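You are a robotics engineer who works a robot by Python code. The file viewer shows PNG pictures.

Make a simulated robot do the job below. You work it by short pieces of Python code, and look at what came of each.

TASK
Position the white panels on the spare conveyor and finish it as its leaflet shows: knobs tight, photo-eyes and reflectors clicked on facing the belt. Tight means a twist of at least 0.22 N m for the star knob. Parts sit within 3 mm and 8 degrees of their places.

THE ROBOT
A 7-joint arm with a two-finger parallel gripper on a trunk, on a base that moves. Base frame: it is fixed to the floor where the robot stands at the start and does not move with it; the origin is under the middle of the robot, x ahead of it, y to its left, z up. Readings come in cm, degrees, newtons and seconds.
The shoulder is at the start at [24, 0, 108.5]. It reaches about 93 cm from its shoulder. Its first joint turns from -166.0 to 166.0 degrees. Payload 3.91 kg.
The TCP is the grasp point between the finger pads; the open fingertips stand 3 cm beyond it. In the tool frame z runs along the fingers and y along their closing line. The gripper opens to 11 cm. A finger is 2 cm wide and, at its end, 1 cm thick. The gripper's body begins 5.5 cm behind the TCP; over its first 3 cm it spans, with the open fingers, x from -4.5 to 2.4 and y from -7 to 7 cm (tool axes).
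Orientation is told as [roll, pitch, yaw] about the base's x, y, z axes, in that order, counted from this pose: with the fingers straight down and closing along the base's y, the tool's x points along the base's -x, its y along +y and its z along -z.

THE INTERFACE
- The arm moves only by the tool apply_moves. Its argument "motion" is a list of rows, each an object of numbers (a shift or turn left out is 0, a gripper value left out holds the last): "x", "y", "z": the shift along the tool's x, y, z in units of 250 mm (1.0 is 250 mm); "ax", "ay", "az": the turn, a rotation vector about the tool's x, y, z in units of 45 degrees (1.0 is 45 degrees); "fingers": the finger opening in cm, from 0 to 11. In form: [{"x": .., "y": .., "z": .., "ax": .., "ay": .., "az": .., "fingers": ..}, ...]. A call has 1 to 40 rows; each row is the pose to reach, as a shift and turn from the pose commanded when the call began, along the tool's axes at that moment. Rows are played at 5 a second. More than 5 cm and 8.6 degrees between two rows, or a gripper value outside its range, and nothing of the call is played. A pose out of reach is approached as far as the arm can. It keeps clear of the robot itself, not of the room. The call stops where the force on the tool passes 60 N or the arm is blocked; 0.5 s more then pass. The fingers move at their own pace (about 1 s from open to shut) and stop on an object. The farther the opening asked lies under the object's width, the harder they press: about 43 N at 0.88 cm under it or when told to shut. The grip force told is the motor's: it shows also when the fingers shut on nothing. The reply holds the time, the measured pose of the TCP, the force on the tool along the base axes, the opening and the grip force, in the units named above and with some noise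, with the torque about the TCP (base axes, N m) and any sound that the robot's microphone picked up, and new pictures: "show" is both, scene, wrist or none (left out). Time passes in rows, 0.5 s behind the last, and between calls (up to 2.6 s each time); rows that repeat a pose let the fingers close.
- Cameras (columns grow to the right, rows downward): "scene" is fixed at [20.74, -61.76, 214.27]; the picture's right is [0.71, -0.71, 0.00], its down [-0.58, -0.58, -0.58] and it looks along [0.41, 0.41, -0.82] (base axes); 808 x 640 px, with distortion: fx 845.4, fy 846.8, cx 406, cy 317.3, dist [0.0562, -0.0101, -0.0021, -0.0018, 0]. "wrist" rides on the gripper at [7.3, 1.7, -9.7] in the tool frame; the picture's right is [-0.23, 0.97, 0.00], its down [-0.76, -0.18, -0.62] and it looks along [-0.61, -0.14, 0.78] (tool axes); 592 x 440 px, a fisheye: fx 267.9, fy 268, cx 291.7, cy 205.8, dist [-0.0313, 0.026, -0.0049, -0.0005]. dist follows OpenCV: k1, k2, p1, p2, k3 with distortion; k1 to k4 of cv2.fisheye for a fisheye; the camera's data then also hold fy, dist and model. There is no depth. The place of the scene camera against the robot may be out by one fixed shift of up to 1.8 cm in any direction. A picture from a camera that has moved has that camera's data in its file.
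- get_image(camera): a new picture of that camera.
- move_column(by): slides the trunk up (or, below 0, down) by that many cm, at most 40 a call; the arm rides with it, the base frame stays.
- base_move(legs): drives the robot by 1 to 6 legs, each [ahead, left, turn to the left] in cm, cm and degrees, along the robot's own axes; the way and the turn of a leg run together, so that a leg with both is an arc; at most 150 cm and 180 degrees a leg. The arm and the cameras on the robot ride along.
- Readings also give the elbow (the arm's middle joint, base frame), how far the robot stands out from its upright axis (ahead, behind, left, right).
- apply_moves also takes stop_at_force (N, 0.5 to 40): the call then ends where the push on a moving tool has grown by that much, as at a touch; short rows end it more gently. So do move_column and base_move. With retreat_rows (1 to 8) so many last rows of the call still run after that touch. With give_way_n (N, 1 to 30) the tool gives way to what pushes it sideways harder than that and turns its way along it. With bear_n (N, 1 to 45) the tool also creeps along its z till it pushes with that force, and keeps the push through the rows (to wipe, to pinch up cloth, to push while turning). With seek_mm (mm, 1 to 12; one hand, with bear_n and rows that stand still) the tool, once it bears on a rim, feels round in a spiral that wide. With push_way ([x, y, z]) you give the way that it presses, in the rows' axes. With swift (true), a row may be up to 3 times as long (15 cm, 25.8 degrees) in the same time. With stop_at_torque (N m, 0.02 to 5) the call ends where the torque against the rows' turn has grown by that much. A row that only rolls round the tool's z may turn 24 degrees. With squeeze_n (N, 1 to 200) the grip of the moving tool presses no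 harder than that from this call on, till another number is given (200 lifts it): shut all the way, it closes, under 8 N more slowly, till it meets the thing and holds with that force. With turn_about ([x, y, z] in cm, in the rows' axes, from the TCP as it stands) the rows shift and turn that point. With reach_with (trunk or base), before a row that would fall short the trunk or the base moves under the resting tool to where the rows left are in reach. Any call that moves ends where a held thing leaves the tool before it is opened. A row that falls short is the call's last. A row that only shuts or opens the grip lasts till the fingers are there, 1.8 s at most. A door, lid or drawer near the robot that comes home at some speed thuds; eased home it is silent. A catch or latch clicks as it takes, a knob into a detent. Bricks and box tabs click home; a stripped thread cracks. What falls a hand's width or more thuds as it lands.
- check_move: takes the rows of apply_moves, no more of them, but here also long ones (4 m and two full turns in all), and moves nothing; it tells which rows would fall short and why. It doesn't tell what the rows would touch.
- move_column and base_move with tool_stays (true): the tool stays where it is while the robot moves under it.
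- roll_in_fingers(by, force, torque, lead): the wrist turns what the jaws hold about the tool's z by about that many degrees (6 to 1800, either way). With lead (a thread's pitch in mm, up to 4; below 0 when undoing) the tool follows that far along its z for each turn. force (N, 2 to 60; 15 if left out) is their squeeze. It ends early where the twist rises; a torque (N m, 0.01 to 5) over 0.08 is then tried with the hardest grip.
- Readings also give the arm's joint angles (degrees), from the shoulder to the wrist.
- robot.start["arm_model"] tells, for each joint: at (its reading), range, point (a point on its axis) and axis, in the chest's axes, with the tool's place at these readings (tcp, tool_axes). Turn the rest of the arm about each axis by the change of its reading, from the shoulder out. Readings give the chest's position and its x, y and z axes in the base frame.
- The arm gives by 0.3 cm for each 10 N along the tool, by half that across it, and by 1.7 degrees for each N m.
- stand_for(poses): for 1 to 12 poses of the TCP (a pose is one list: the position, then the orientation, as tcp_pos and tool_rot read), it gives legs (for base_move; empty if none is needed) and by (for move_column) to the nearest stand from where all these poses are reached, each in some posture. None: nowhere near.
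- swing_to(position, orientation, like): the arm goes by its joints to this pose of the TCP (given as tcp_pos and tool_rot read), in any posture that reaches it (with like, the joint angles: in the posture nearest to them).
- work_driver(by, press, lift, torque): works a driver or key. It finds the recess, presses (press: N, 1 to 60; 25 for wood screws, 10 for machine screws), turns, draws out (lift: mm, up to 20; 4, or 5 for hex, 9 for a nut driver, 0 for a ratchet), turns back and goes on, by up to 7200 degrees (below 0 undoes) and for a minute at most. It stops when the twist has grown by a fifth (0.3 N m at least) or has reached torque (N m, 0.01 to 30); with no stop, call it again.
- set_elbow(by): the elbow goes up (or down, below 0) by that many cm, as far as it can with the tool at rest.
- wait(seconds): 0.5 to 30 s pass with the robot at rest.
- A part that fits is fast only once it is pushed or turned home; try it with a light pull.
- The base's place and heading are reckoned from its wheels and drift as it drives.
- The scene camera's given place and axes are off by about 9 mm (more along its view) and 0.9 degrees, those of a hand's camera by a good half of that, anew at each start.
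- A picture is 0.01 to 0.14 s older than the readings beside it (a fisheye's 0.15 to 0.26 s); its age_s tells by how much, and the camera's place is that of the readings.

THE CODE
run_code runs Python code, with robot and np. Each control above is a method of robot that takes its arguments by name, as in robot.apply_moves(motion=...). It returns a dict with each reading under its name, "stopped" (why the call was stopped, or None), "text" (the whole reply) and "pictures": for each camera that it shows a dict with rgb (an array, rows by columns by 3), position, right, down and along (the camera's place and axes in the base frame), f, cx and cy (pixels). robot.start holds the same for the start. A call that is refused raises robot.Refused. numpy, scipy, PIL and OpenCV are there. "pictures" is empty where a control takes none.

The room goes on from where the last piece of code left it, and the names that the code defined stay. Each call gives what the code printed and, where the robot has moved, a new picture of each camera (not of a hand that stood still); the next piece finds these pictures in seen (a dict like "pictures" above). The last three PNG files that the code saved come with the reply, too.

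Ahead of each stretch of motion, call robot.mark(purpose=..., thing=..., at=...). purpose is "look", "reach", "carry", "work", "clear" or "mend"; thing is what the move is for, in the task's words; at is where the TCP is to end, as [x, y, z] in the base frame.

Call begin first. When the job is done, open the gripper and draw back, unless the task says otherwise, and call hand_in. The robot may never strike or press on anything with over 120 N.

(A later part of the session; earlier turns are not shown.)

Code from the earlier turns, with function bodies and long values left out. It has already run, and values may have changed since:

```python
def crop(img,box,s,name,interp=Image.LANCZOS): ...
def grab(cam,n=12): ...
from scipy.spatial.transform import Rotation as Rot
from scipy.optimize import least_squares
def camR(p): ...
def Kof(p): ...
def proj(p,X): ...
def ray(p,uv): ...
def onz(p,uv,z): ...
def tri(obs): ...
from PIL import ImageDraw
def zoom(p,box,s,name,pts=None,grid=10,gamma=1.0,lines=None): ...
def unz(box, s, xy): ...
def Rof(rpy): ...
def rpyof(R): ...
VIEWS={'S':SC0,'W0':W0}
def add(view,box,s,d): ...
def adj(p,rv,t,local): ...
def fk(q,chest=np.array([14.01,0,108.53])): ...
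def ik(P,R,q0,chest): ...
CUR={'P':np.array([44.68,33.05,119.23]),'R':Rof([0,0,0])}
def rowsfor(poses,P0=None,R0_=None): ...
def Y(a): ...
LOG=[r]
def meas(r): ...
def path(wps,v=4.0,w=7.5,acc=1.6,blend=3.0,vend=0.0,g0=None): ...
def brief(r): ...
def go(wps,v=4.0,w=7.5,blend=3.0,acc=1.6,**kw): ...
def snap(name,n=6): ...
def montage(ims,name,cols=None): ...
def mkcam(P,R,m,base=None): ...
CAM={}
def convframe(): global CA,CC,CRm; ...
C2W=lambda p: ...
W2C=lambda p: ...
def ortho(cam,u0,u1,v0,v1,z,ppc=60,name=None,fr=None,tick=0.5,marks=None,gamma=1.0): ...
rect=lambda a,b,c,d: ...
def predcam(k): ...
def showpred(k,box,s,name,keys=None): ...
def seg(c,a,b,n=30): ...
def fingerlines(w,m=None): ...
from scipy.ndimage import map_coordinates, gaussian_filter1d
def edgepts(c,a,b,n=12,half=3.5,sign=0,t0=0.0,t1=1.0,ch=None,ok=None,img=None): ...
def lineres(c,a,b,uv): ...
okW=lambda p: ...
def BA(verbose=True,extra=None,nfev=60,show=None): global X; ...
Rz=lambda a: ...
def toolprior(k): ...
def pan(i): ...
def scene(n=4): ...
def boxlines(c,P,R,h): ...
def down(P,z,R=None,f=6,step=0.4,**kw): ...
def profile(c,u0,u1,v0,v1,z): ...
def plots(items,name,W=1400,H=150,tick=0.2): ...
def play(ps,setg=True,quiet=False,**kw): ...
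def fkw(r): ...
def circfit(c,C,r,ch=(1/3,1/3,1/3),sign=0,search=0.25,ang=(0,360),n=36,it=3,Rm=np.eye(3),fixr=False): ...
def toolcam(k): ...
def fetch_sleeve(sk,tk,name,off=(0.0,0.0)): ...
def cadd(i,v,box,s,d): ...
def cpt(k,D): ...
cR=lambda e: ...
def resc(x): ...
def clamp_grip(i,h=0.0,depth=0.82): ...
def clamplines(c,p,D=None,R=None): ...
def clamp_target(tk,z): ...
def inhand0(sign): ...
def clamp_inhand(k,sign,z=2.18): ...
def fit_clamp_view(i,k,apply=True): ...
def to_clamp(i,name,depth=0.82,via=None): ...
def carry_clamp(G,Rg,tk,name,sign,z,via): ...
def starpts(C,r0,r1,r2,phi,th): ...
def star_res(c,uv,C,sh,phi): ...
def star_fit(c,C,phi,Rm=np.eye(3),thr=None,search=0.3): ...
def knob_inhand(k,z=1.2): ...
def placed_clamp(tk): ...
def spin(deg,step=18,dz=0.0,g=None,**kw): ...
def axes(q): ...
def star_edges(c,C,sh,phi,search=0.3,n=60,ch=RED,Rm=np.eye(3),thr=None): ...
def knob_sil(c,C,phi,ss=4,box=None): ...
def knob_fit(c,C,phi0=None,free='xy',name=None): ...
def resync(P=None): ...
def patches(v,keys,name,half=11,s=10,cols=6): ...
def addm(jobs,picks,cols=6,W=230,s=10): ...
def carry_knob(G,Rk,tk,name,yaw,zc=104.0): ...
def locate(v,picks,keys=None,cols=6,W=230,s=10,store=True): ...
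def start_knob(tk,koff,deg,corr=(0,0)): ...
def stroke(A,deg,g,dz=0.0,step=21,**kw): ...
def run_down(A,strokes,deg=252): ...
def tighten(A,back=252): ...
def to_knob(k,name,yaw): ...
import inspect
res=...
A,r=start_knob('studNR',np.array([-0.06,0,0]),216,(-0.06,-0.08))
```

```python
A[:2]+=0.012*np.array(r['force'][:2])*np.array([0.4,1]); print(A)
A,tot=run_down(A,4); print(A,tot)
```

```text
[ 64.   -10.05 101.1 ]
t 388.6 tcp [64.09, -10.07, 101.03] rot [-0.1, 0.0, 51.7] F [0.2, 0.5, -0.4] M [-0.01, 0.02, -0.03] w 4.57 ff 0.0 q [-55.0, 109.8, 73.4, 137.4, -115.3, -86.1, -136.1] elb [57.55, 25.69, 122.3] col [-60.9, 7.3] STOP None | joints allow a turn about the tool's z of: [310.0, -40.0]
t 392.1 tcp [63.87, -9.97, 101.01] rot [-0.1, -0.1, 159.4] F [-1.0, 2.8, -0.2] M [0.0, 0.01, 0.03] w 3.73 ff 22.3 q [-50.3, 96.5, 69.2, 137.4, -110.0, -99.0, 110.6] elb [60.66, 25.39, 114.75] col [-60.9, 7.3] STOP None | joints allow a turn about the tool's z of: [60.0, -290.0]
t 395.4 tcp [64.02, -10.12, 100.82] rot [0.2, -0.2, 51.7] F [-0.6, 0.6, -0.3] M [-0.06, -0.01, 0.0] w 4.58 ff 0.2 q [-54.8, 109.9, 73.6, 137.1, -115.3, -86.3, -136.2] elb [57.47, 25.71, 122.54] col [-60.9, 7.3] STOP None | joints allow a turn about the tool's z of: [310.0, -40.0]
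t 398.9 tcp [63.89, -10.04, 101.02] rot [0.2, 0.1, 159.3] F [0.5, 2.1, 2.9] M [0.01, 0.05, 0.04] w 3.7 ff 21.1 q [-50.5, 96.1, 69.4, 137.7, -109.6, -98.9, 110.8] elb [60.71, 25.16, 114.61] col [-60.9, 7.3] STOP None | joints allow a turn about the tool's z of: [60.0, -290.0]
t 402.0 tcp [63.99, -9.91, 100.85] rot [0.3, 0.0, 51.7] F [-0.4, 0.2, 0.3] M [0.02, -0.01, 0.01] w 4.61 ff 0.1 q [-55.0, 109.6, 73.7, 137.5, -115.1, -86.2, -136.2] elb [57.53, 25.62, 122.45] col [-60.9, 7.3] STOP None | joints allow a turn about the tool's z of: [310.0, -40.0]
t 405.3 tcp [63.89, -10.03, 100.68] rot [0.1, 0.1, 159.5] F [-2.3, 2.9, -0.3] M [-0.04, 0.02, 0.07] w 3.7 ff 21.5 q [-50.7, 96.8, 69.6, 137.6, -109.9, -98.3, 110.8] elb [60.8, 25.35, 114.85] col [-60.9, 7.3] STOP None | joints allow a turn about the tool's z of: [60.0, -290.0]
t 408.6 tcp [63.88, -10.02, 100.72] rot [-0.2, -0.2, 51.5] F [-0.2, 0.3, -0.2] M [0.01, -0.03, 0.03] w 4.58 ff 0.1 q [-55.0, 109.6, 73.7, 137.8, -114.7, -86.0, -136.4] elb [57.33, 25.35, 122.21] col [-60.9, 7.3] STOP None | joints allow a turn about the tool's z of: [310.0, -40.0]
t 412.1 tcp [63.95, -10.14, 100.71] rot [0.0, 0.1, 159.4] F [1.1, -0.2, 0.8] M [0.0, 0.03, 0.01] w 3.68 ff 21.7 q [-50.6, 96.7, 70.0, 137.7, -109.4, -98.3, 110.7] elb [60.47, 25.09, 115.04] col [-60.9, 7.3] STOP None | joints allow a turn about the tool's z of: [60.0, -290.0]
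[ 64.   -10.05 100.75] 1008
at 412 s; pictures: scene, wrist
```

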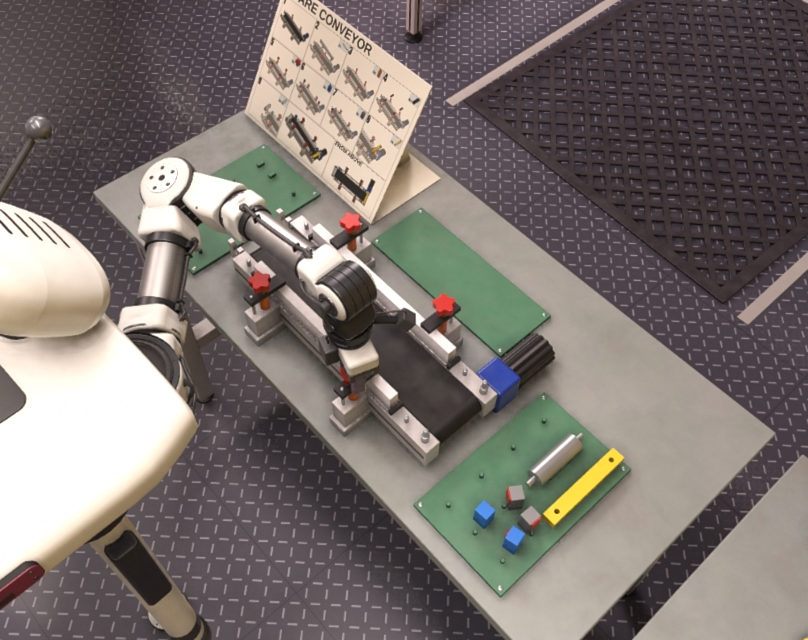

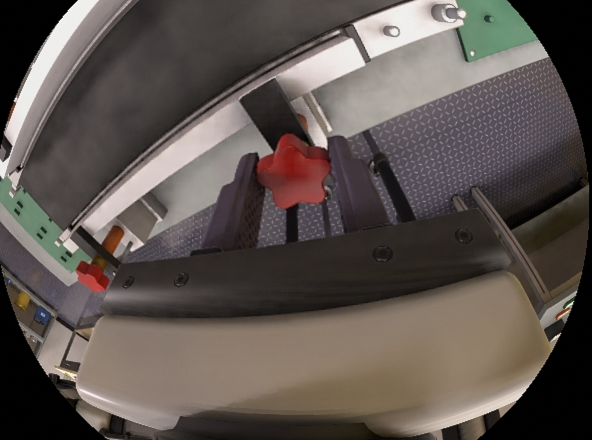

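```python
snap('W53')
r=tighten(A); print(r['text'])
```

```text
t 415.4 tcp [64.13, -10.24, 100.74] rot [0.1, -0.1, 51.8] F [-0.3, -0.2, -0.4] M [0.03, -0.02, 0.0] w 4.56 ff 0.0 q [-54.8, 109.5, 74.0, 137.5, -114.8, -86.0, -136.4] elb [57.52, 25.46, 122.25] col [-60.9, 7.3] STOP None | joints allow a turn about the tool's z of: [310.0, -40.0]
t 432.4 tcp [64.05, -10.02, 100.53] rot [0.2, 0.0, -143.7] F [-0.5, -0.5, -1.0] M [0.02, -0.03, 0.01] w 5.71 ff 0.0 q [-45.9, 84.8, 65.1, 137.8, -105.3, -110.3, 50.2] elb [62.58, 23.41, 107.38] col [-60.9, 7.3] STOP the twist at the wrist rose to the torque asked for | mean force: [0.1, 0.19, 0.08] | fingers rolled: 240.0 | strokes: 3
[ 64.08 -10.04 100.54] [   0.19    0.02 -143.76]
time: 432.4
tcp_pos: [64.05, -10.02, 100.53]
tool_rot: [0.2, 0.0, -143.7]
force: [-0.5, -0.5, -1.0]
mean force: [0.1, 0.19, 0.08]
moment: [0.02, -0.03, 0.01]
grip_width: 5.71
finger_force: 0.0
joint angles: [-45.9, 84.8, 65.1, 137.8, -105.3, -110.3, 50.2]
elbow: [62.58, 23.41, 107.38]
trunk travel left (down, up): [-60.9, 7.3]
robot x, y, heading: [11.19, 0.18, -0.2]
stands out: [62.2, 34.0, 34.0, 34.0]
chest position: [25.4, -0.05, 109.38]
chest axes: [[1.0, -0.0023, 0.0], [0.0023, 1.0, 0.0], [0.0, 0.0, 1.0]]
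fingers rolled: 240.0
strokes: 3
stopped: the twist at the wrist rose to the torque asked for
at 432 s; pictures: scene, wrist
```

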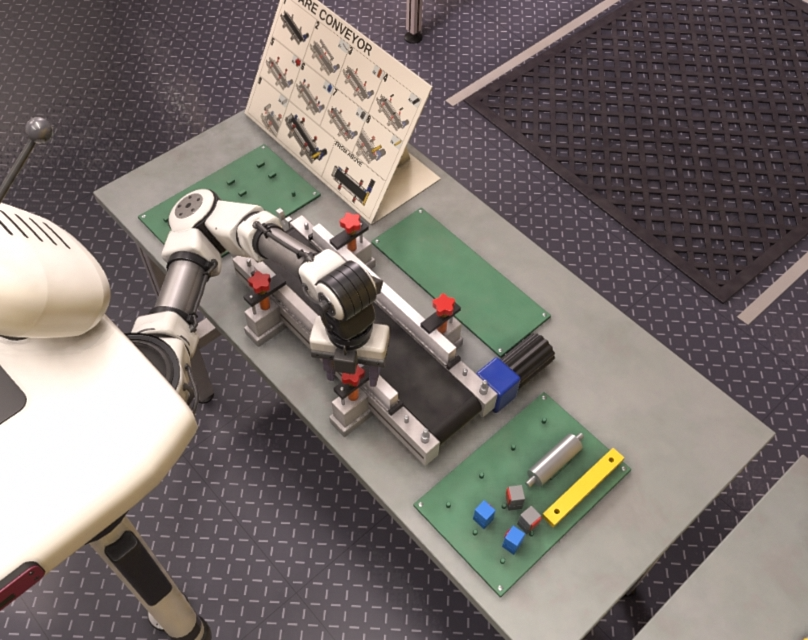

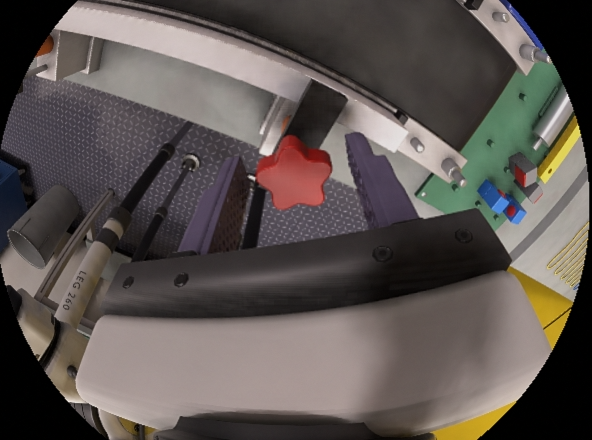

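```python
snap('W54')
print(list(CAM.keys())); print(list(VIEWS.keys()))
```

```text
['S', 'W0', 'W1', 'W2', 'W3', 'W4', 'W10', 'W12', 'W14', 'W15', 'W16', 'W17', 'W18', 'W19', 'W20', 'W34', 'W35', 'W38', 'W39', 'W40', 'W41', 'W50', 'W51']
['S', 'W0', 'W1', 'W2', 'W3', 'W4', 'W5', 'W6', 'W7', 'W8', 'W9', 'W10', 'W11', 'W12', 'W13', 'W14', 'W15g', 'W15', 'W16', 'W17g', 'W17', 'W18', 'W19g', 'W19', 'W20', 'W21', 'W22', 'W23', 'W24', 'W25', 'W26g', 'W26', 'W27', 'W28', 'W29g', 'W29', 'W30', 'W31', 'W32g', 'W32', 'W33', 'W34', 'W35g', 'W35', 'W36', 'W37', 'W38', 'W39', 'W40', 'W41', 'W42', 'W43', 'W44', 'W45', 'W46', 'W47', 'W48', 'W49', 'W50', 'W51', 'W52', 'W53', 'W54']
at 432 s; pictures: none, as the robot has not moved
```

```python
def camof(v): return CAM.get(v) or predcam(v)
ctr=np.array([68.3,-41.2,87.2])
ims=[]
for v in ['S','W15','W16','W17','W18','W34','W35','W35g','W39','W40','W45','W46','W48','W49','W51','W54']:
    c=camof(v); uv=proj(c,ctr)[0]
    d=np.linalg.norm(ctr-c['position']); f=845 if v=='S' else 268
    R=int(7.0/d*f*1.05)
    box=(int(uv[0])-R,int(uv[1])-R,int(uv[0])+R,int(uv[1])+R)
    im=zoom(c,box,380/(2*R),None,grid=20,gamma=0.8); ImageDraw.Draw(im).text((150,360),v+' d=%.0f'%d,fill=(255,255,0)); ims.append(im)
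montage(ims,'m.png',4)
```

```text
at 432 s; pictures: m.png
```

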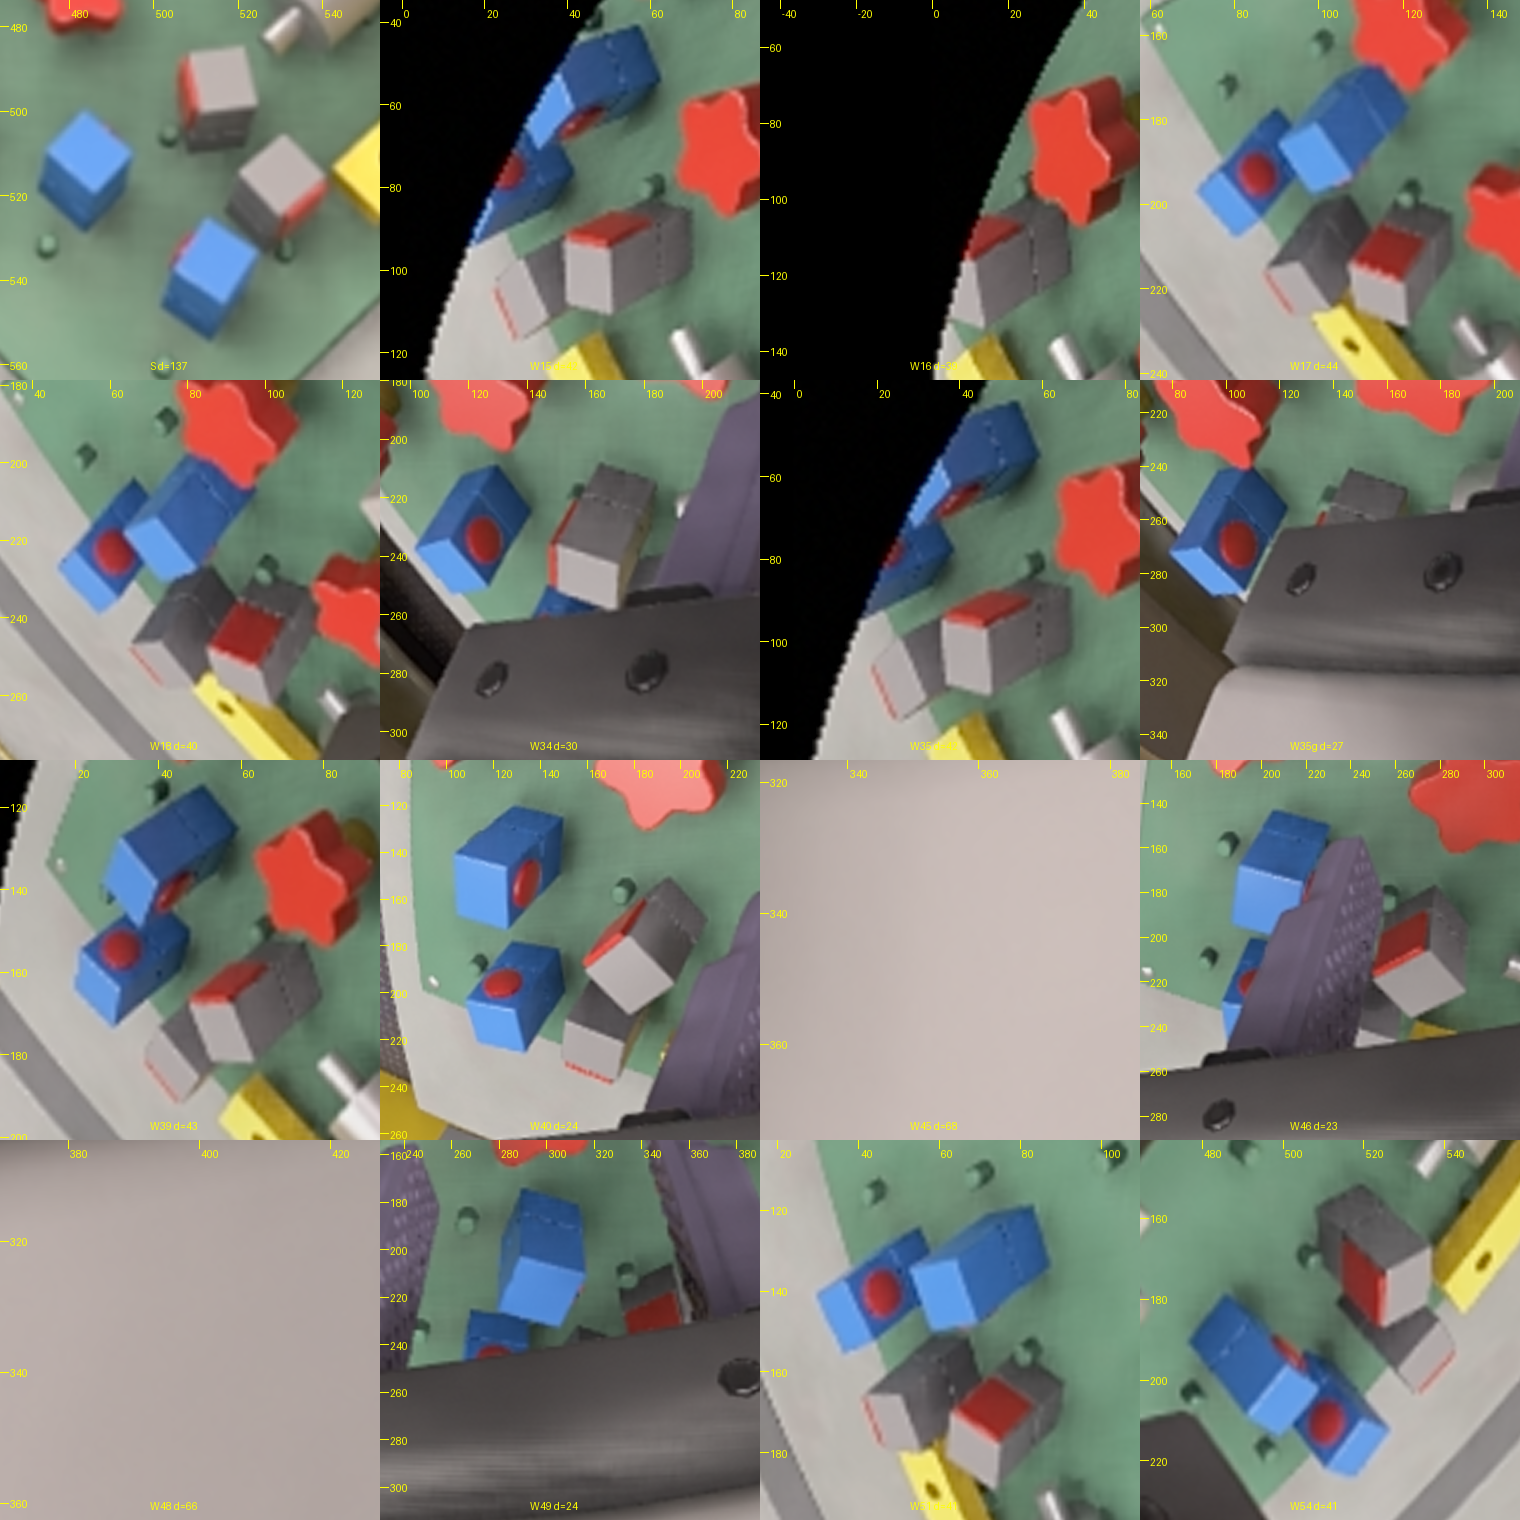

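```python
zoom(camof('W40'),(95,110,220,245),8,'a.png',gamma=0.8)
zoom(camof('W34'),(90,200,190,270),10,'b.png',gamma=0.8)
zoom(scene(8),(465,478,550,560),12,'c.png',gamma=0.8)
```

```text
at 432 s; pictures: a.png, b.png, c.png
```

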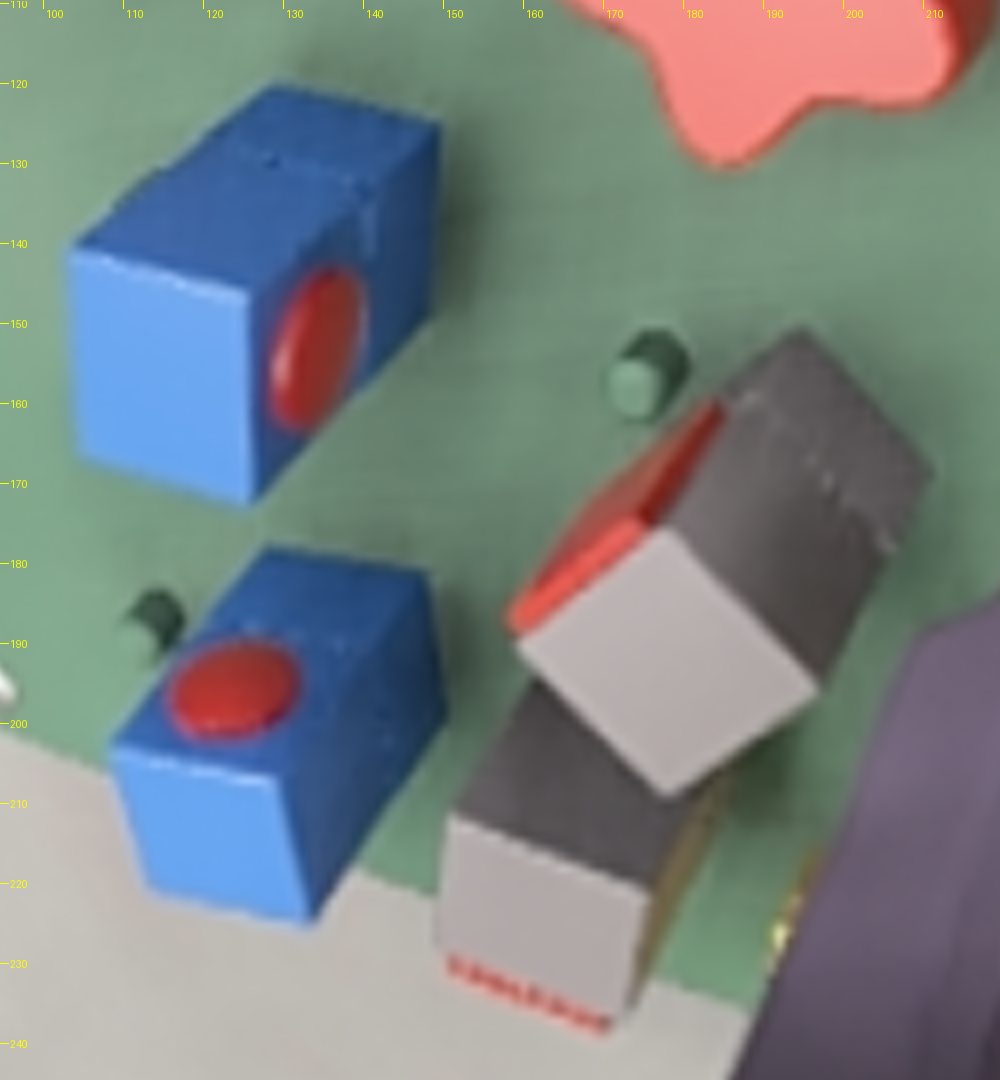

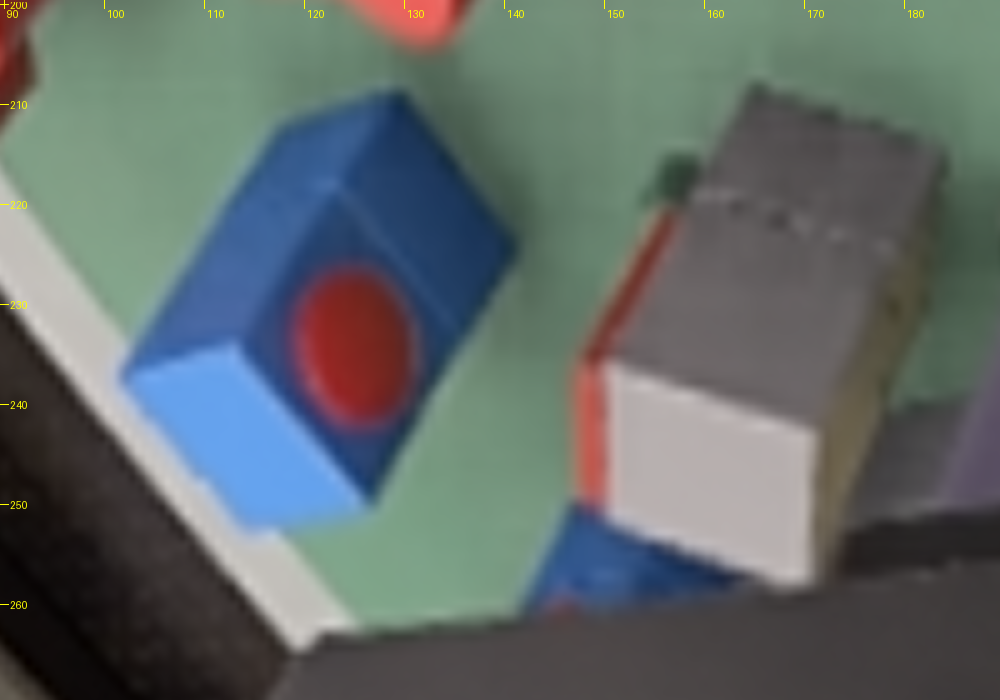

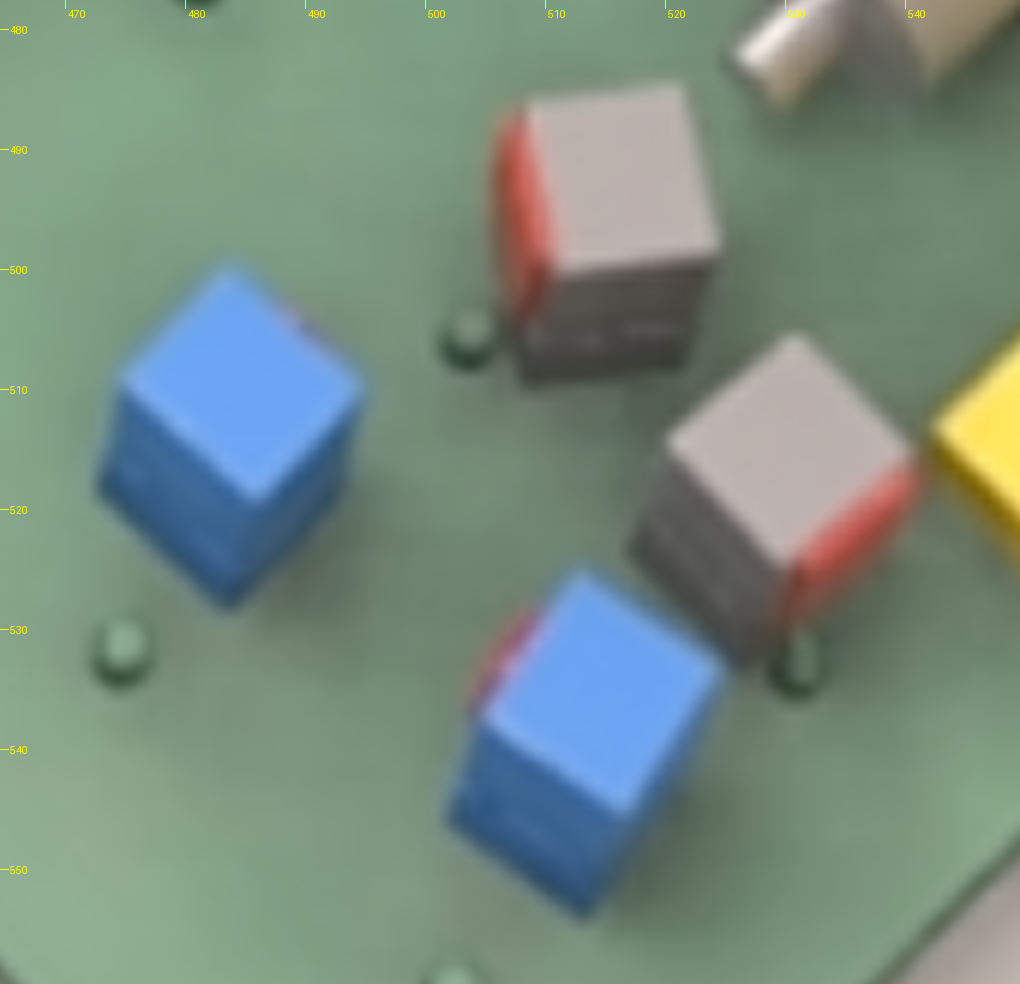

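```python
BX={'W40':((95,110,220,245),8),'W34':((90,200,190,270),10),'S':((465,478,550,560),12)}
PK={'B1':{'W40':([(72,248),(250,293),(252,505),(78,460)],[(278,83),(443,123),(435,318)]),'W34':([(120,378),(238,343),(375,505),(250,535)],[(280,128),(400,88),(520,248)]),'S':([(230,262),(368,385),(255,503),(118,385)],[(97,490),(228,613)])},
'B2':{'W40':([(108,750),(275,778),(313,927),(148,893)],[(268,545),(430,572),(450,718)]),'S':([(582,566),(727,668),(625,815),(482,712)],[(445,820),(585,925)])},
'R1':{'W40':([(517,645),(668,527),(820,690),(668,797)],[(803,323),(937,470)]),'W34':([(607,360),(818,428),(812,585),(605,517)],[(757,83),(948,150)]),'S':([(522,100),(683,83),(720,250),(558,270)],[(520,390),(685,370)])},
'R2':{'W40':([(450,815),(648,892),(628,1020),(435,945)],[]),'S':([(795,331),(918,455),(788,567),(665,442)],[(627,550)])}}
def corners(x,z):
    s=np.array([[1,1],[1,-1],[-1,-1],[-1,1]])*[x[3]/2,x[4]/2]
    return np.c_[x[:2]+s@Rz(x[2])[:2,:2].T,np.full(4,z)]
def boxres(x,obs,z0=None):
    out=[]
    for c,top,bot in obs:
        for pts,z in((top,x[5]),(bot,x[6])):
            if len(pts)==0: continue
            q=proj(c,corners(x,z))
            for p in pts: out+=list(q[np.argmin(np.linalg.norm(q-p,axis=1))]-p)
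    return np.array(out)
BLK={}
for k,x0 in dict(B1=(65.2,-38,0),B2=(65.4,-44,80),R1=(70.9,-39.6,140),R2=(69.7,-43.5,-90)).items():
    obs=[(camof(v),[unz(*BX[v],p) for p in a],[unz(*BX[v],p) for p in b]) for v,(a,b) in PK[k].items()]
    x=np.r_[x0,2.2,2.2,89.8,85.63]
    s=least_squares(lambda x:np.r_[boxres(x,obs),(x[6]-85.63)/0.1],x,loss='soft_l1',f_scale=0.5); BLK[k]=s.x
    print(k,s.x,np.sqrt(np.mean(s.fun**2)))
ims=[]
for v in ['W40','W49','W46','W51','W54','W17']:
    c=camof(v); uv=proj(c,ctr)[0]; d=np.linalg.norm(ctr-c['position']); R=int(7.0/d*268*1.05)
    box=(int(uv[0])-R,int(uv[1])-R,int(uv[0])+R,int(uv[1])+R); L=[]
    for k,x in BLK.items(): L+=boxlines(c,[x[0],x[1],(x[5]+x[6])/2],Rz(x[2]),[x[3]/2,x[4]/2,(x[5]-x[6])/2])
    ims.append(zoom(c,box,500/(2*R),None,grid=20,gamma=0.8,lines=L))
montage(ims,'m.png',3)
```

```text
B1 [ 65.83 -37.93   1.19   2.14   2.35  89.63  85.67] 0.2759163263894139
B2 [ 66.04 -43.84  98.95   2.17   2.33  89.65  85.66] 0.30850867230642454
R1 [ 71.43 -39.48 142.85   2.14   2.34  89.6   85.64] 0.26088847569346524
R2 [ 70.21 -43.41 -95.03   2.11   2.33  89.59  85.64] 0.3217087263339134
at 432 s; pictures: m.png
```

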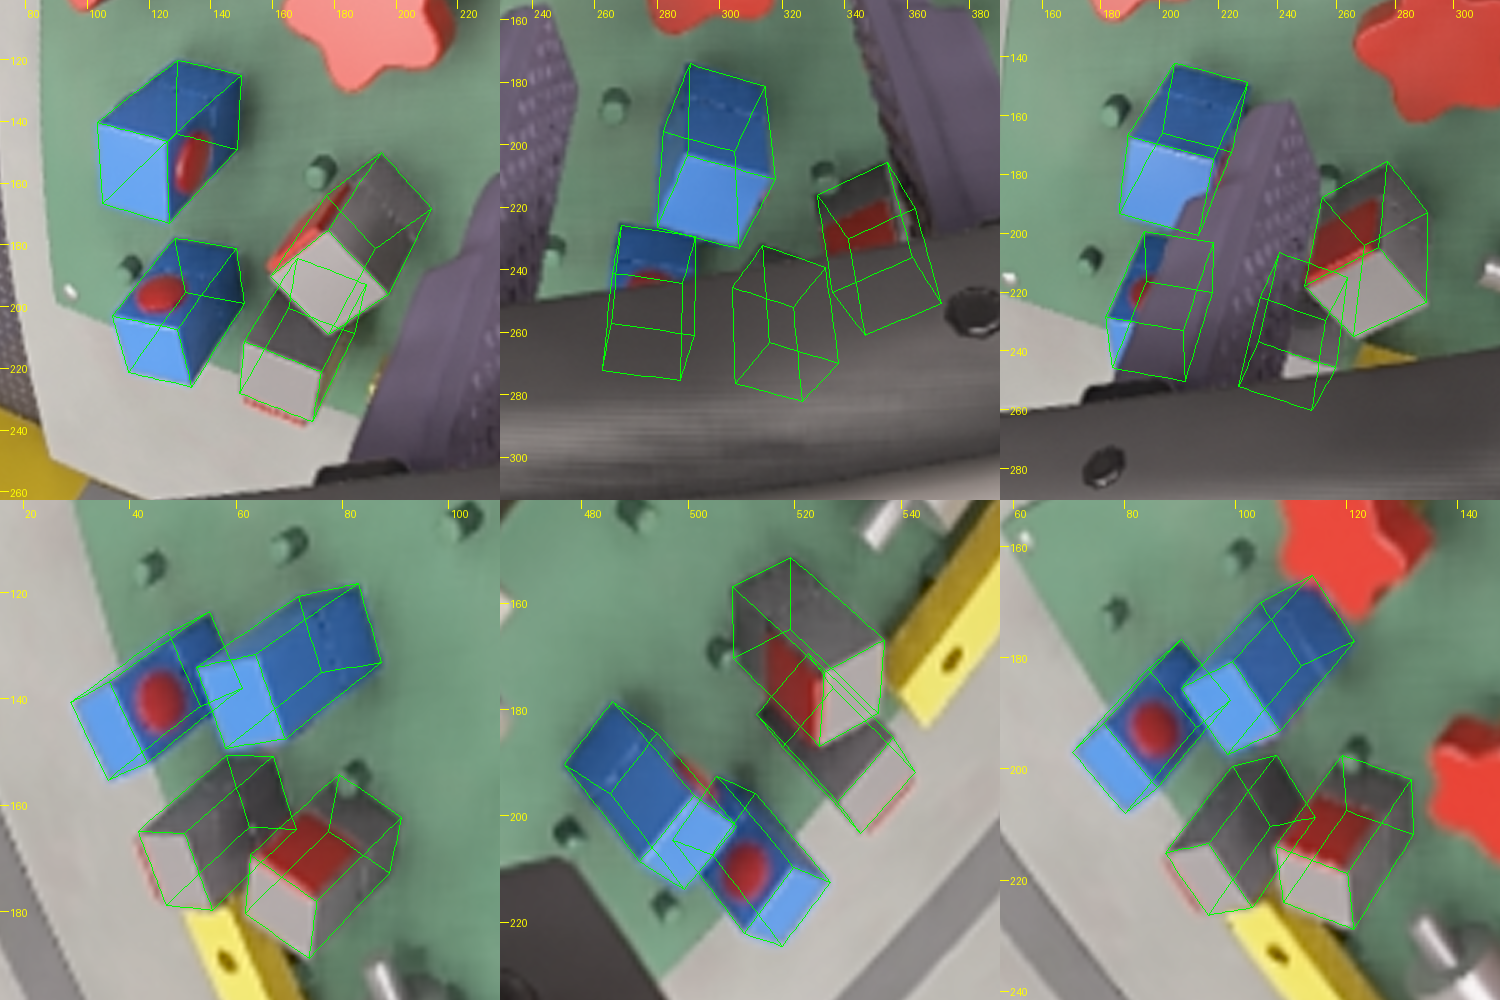

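```python
def facing(k): return np.array([np.cos(np.radians(BLK[k][2])),np.sin(np.radians(BLK[k][2])),0])
gB1=np.r_[BLK['B1'][:2],90.5]+0.06*facing('B1'); yB1=BLK['B1'][2]-90
wps=[(CUR['P']+[0,0,4.2],CUR['R'],5.2),(np.array([65.3,-29,102.5]),Y(-105),4.4),(gB1+[0,0,7],Y(yB1),4.0),(gB1+[0,0,3.4],Y(yB1),4.0)]
print(robot.check_move(motion=rowsfor(wps))['text'])
robot.mark(purpose='reach',thing='photo-eye',at=[round(float(v),1) for v in gB1])
r=go(wps,blend=2.5); snap('W55')
c=predcam('W55'); L=[]
for k,x in BLK.items(): L+=boxlines(c,[x[0],x[1],(x[5]+x[6])/2],Rz(x[2]),[x[3]/2,x[4]/2,(x[5]-x[6])/2])
zoom(c,(220,90,400,250),6,'z.png',lines=L,gamma=0.8)
```

```text
every row is in reach
t 435.4 tcp [65.76, -38.15, 93.96] rot [0.2, -0.2, -88.9] F [0.1, 0.0, -0.9] M [0.03, -0.03, 0.0] w 4.0 ff 0.1 q [-1.9, 105.2, 94.1, 105.9, -103.4, -82.0, -13.7] elb [70.22, -2.45, 118.56] col [-60.9, 7.3] STOP None | joints allow a turn about the tool's z of: [180.0, -160.0]
   read-cmd [-0.13 -0.22  0.06] fk-cmd [ 0.02 -0.21 -0.01] rot [-0.2  -0.2  -0.09] [-0.11 -0.2  -0.15]
at 435 s; pictures: scene, wrist, z.png
```

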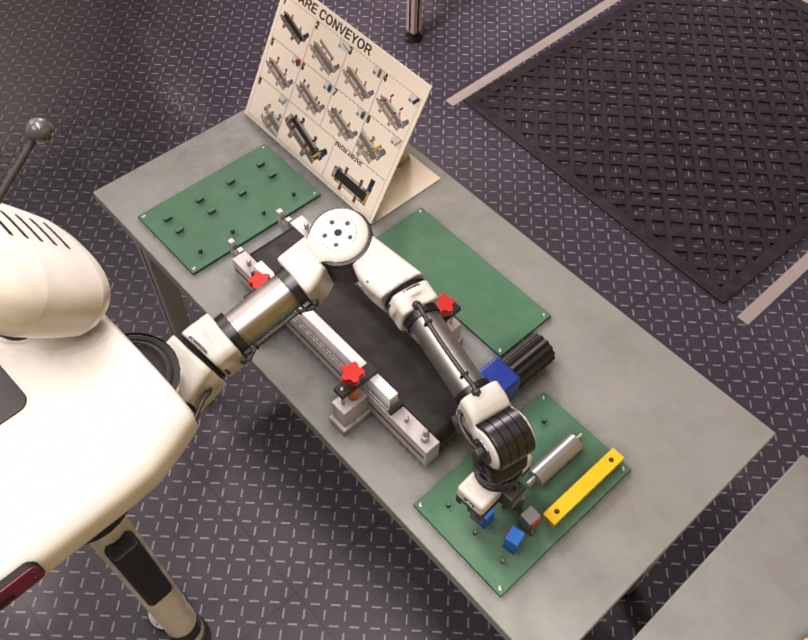

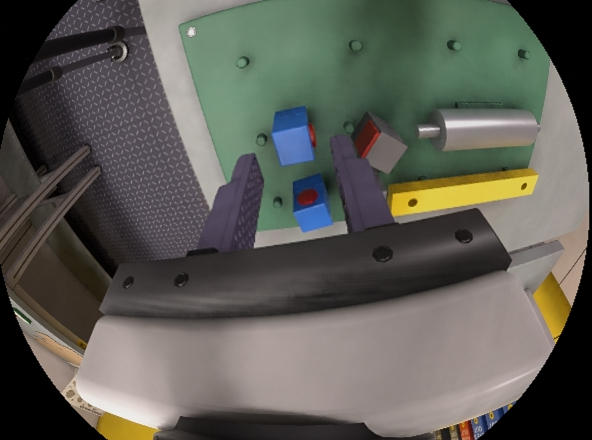

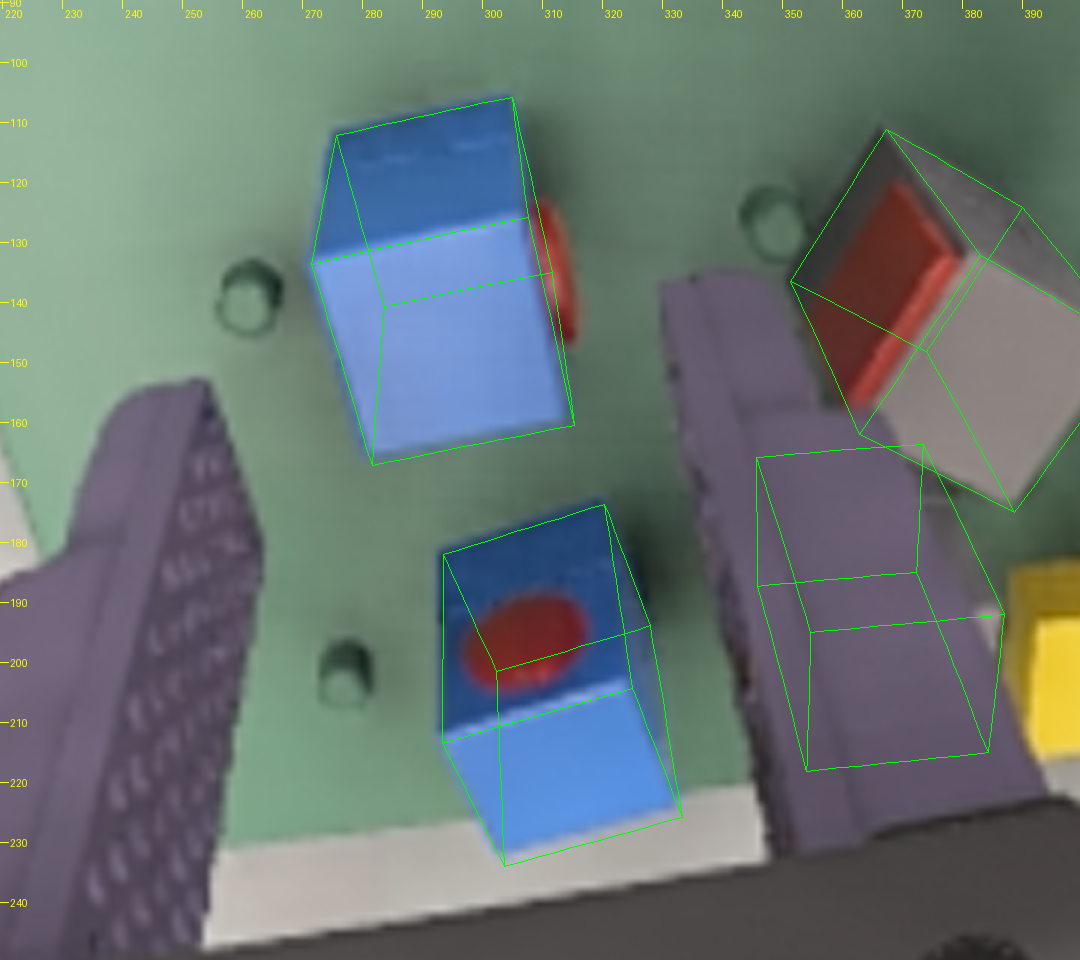

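```python
def box_edges(c,P,R,h,skip=()):
    out=[]; h=np.array(h,float); cp=R.T@(c['position']-P)
    for a in range(3):
        b,d=[i for i in range(3) if i!=a]
        for sb in(-1,1):
            for sd in(-1,1):
                vb=sb*cp[b]>h[b]; vd=sd*cp[d]>h[d]
                if not(vb or vd) or (a,sb,sd) in skip: continue
                p=np.zeros(3); p[b]=sb*h[b]; p[d]=sd*h[d]; q=p.copy(); p[a]=-h[a]; q[a]=h[a]; out.append((p,q,(a,sb,sd)))
    return out
def cedge(c,p,q,half):
    img=np.asarray(c['rgb'],float); d=(q-p)/np.linalg.norm(q-p); nn=np.array([-d[1],d[0]]); s=np.arange(-half-2,half+2.01,0.1)
    pr=np.array([np.mean([map_coordinates(img[...,ch],(p+k*d+s[:,None]*nn)[:,::-1].T,order=3,prefilter=False,mode='nearest') for k in(-1,0,1)],0) for ch in range(3)])
    gr=np.gradient(gaussian_filter1d(pr,3,axis=1),axis=1); lum=np.array([.3,.59,.11])@gr
    g=np.sqrt(lum**2+0.15*(gr**2).sum(0)); g=np.where(np.abs(s)<=half,g,-1); i=np.argmax(g)
    return p+s[i]*nn,nn,g[i]*10
def boxfit(c,P,R,h,sig=(0.3,0.3,0.02,0.01,0.01,3),skip=(),half=2.5,n=9,ok=None,name=None,fith=0,s=8):
    """sig: prior sigmas for shift xyz (cm) and rotvec xyz (deg), in the camera's parent frame"""
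    P=np.array(P,float); h=np.array(h,float); x=np.zeros(9); sig=np.r_[sig,np.ones(3)*np.maximum(fith,1e-4)]
    pose=lambda x:(P+x[:3],Rot.from_rotvec(x[3:6],degrees=True).as_matrix()@R,h+x[6:9])
    for it in range(3):
        p_,R_,h_=pose(x); D=[]
        for a,b,key in box_edges(c,p_,R_,h_,skip):
            for t in np.linspace(0.12,0.88,n):
                l=a+(b-a)*t; u,u2=proj(c,[p_+R_@l,p_+R_@(l+(b-a)*1e-3)])
                if ok and not ok(u): continue
                e,nn,g=cedge(c,u,u2,half if it==0 else max(1.5,half*0.6))
                if g>2.5: D.append((l/h_,e,nn,min(1,g/10)))
        Ls=np.array([d[0] for d in D]); E=np.array([d[1] for d in D]); N=np.array([d[2] for d in D]); W=np.array([d[3] for d in D])
        def f(x):
            p_,R_,h_=pose(x); return np.r_[W*((proj(c,p_+(Ls*h_)@R_.T)-E)*N).sum(1)/0.35,x/sig]
        o=least_squares(f,x,loss='cauchy',x_scale=sig); x=o.x
    p_,R_,h_=pose(x); print('boxfit',p_,'rot',x[3:6],'h',h_,'n',len(D),'med px',np.median(np.abs(o.fun[:len(D)]))*0.35)
    if name:
        L=[seg(c,p_+R_@a,p_+R_@b,10) for a,b,_ in box_edges(c,p_,R_,h_)]; al=np.vstack(L); lo=al.min(0).astype(int)-18; hi=al.max(0).astype(int)+18
        zoom(c,(lo[0],lo[1],hi[0],hi[1]),s,name,lines=L,gamma=0.8)
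    return p_,R_,h_
HB=np.array([1.06,1.16,2.0])
c=predcam('W55'); print(toolprior('W55')[0])
p_,R_,h_=boxfit(c,np.r_[BLK['B1'][:2],87.63],Rz(BLK['B1'][2]),HB,name='a.png',fith=0.05)
print(p_-toolprior('W55')[0])
zoom(c,(380,85,560,230),7,'b.png',gamma=0.8)
```

```text
[ 65.84 -38.07  93.91]
boxfit [ 65.78 -37.85  87.63] rot [ 0.    0.   -2.34] h [1.06 1.15 1.98] n 81 med px 0.3233895694616274
[-0.06  0.22 -6.28]
at 435 s; pictures: a.png, b.png
```

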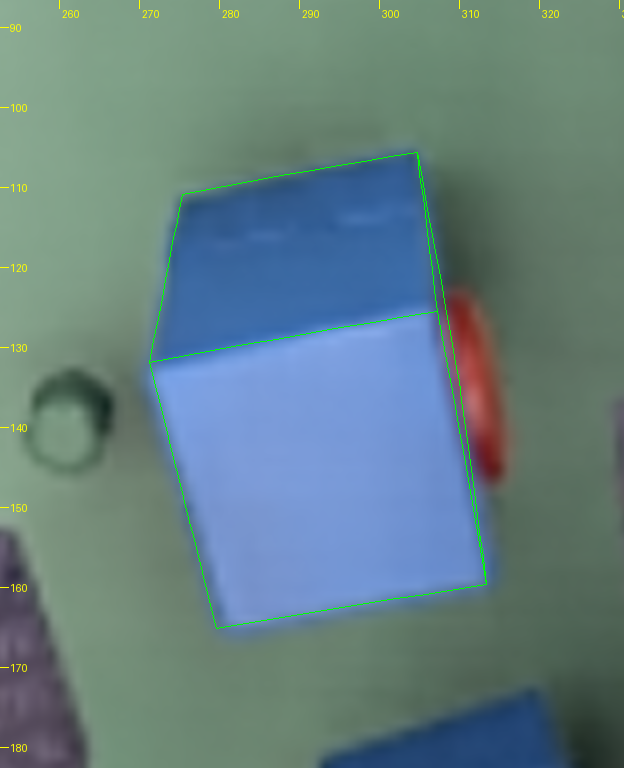

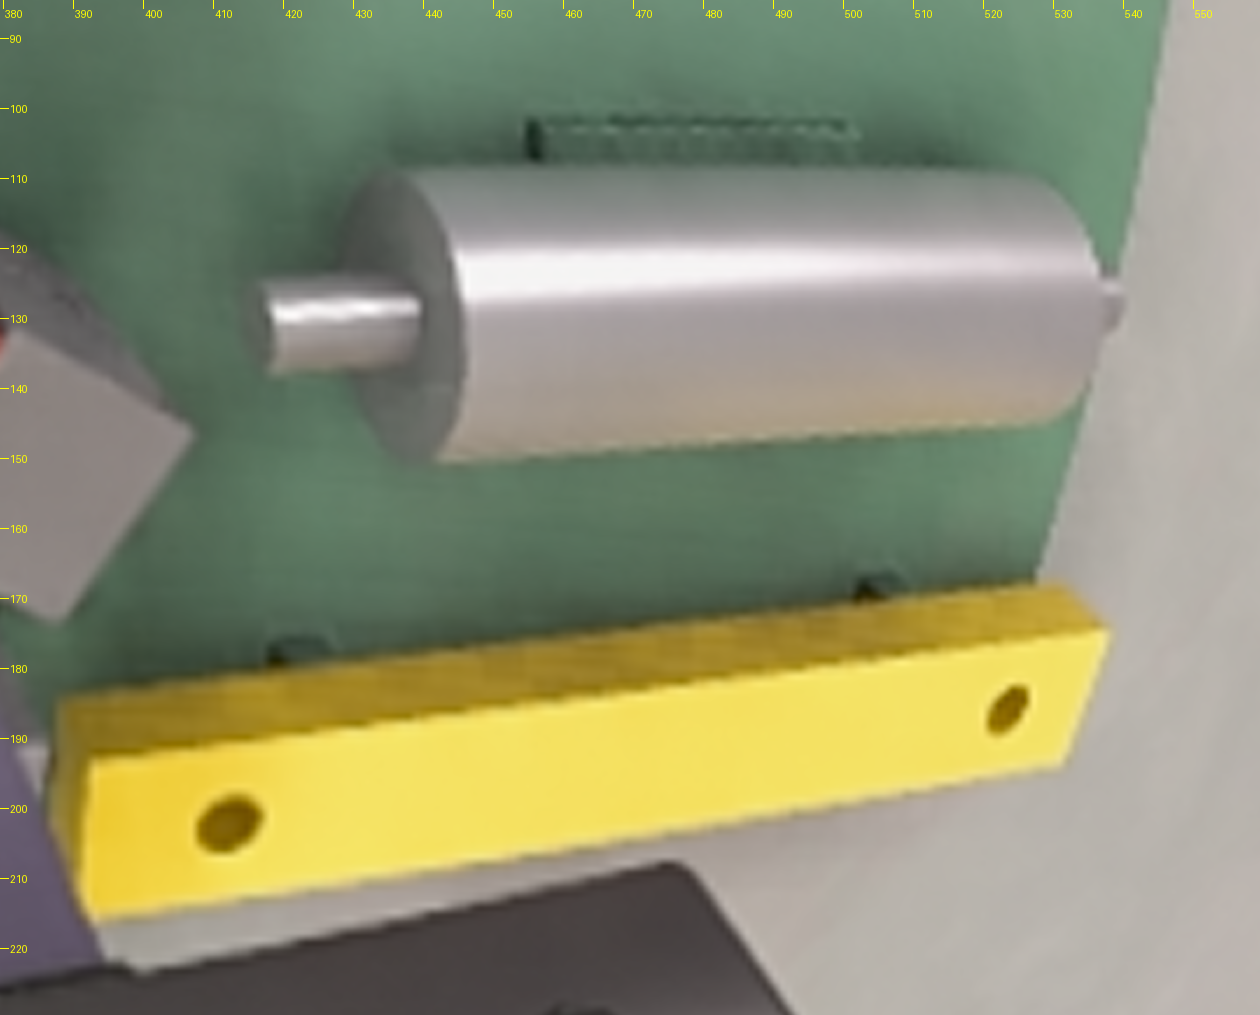

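```python
g=np.array([65.88,-37.86,90.5]); Rg=Y(-90.5)
r=go([(g+[0,0,2.2],Rg),(g,Rg)],v=1.6,blend=0.8)
r=play([(g,Rg,0.0)]); snap('W56')
tc=toolcam('W56')
Rb0=Rg.T@Rz(-0.5); print(Rb0)
pin,Rin,_=boxfit(tc,np.array([0,-0.1,2.87]),Rb0,HB,sig=(0.3,0.3,0.1,2,2,3),name='a.png')
```

```text
t 436.5 tcp [65.87, -37.87, 90.54] rot [0.2, -0.1, -90.2] F [-0.7, -0.1, 0.0] M [0.02, -0.02, 0.02] w 4.0 ff 0.1 q [-1.8, 102.3, 96.7, 106.7, -99.7, -80.1, -13.3] elb [70.81, -2.51, 116.49] col [-60.9, 7.3] STOP None | joints allow a turn about the tool's z of: [180.0, -160.0]
   read-cmd [-0.01 -0.01  0.04] fk-cmd [ 0.09 -0.09  0.08] rot [-0.1 -0.2  0.3] [-0.17 -0.27  0.31]
t 437.3 tcp [65.87, -37.87, 90.54] rot [0.2, -0.1, -90.2] F [0.0, -0.7, 0.1] M [0.01, -0.01, 0.0] w 2.36 ff 43.1 q [-1.8, 102.3, 96.7, 106.7, -99.7, -80.1, -13.3] elb [70.81, -2.51, 116.49] col [-60.9, 7.3] STOP None | mean force: [0.06, -0.04, -0.02] | joints allow a turn about the tool's z of: [180.0, -160.0]
   read-cmd [-0.01 -0.01  0.04] fk-cmd [ 0.09 -0.09  0.08] rot [-0.1 -0.2  0.3] [-0.17 -0.27  0.31]
[[ 0.  1.  0.]
 [ 1. -0.  0.]
 [ 0.  0. -1.]]
boxfit [-0.01 -0.18  2.86] rot [ 1.28 -0.06  0.46] h [1.06 1.16 2.  ] n 81 med px 0.28625376843668116
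at 437 s; pictures: scene, wrist, a.png
```

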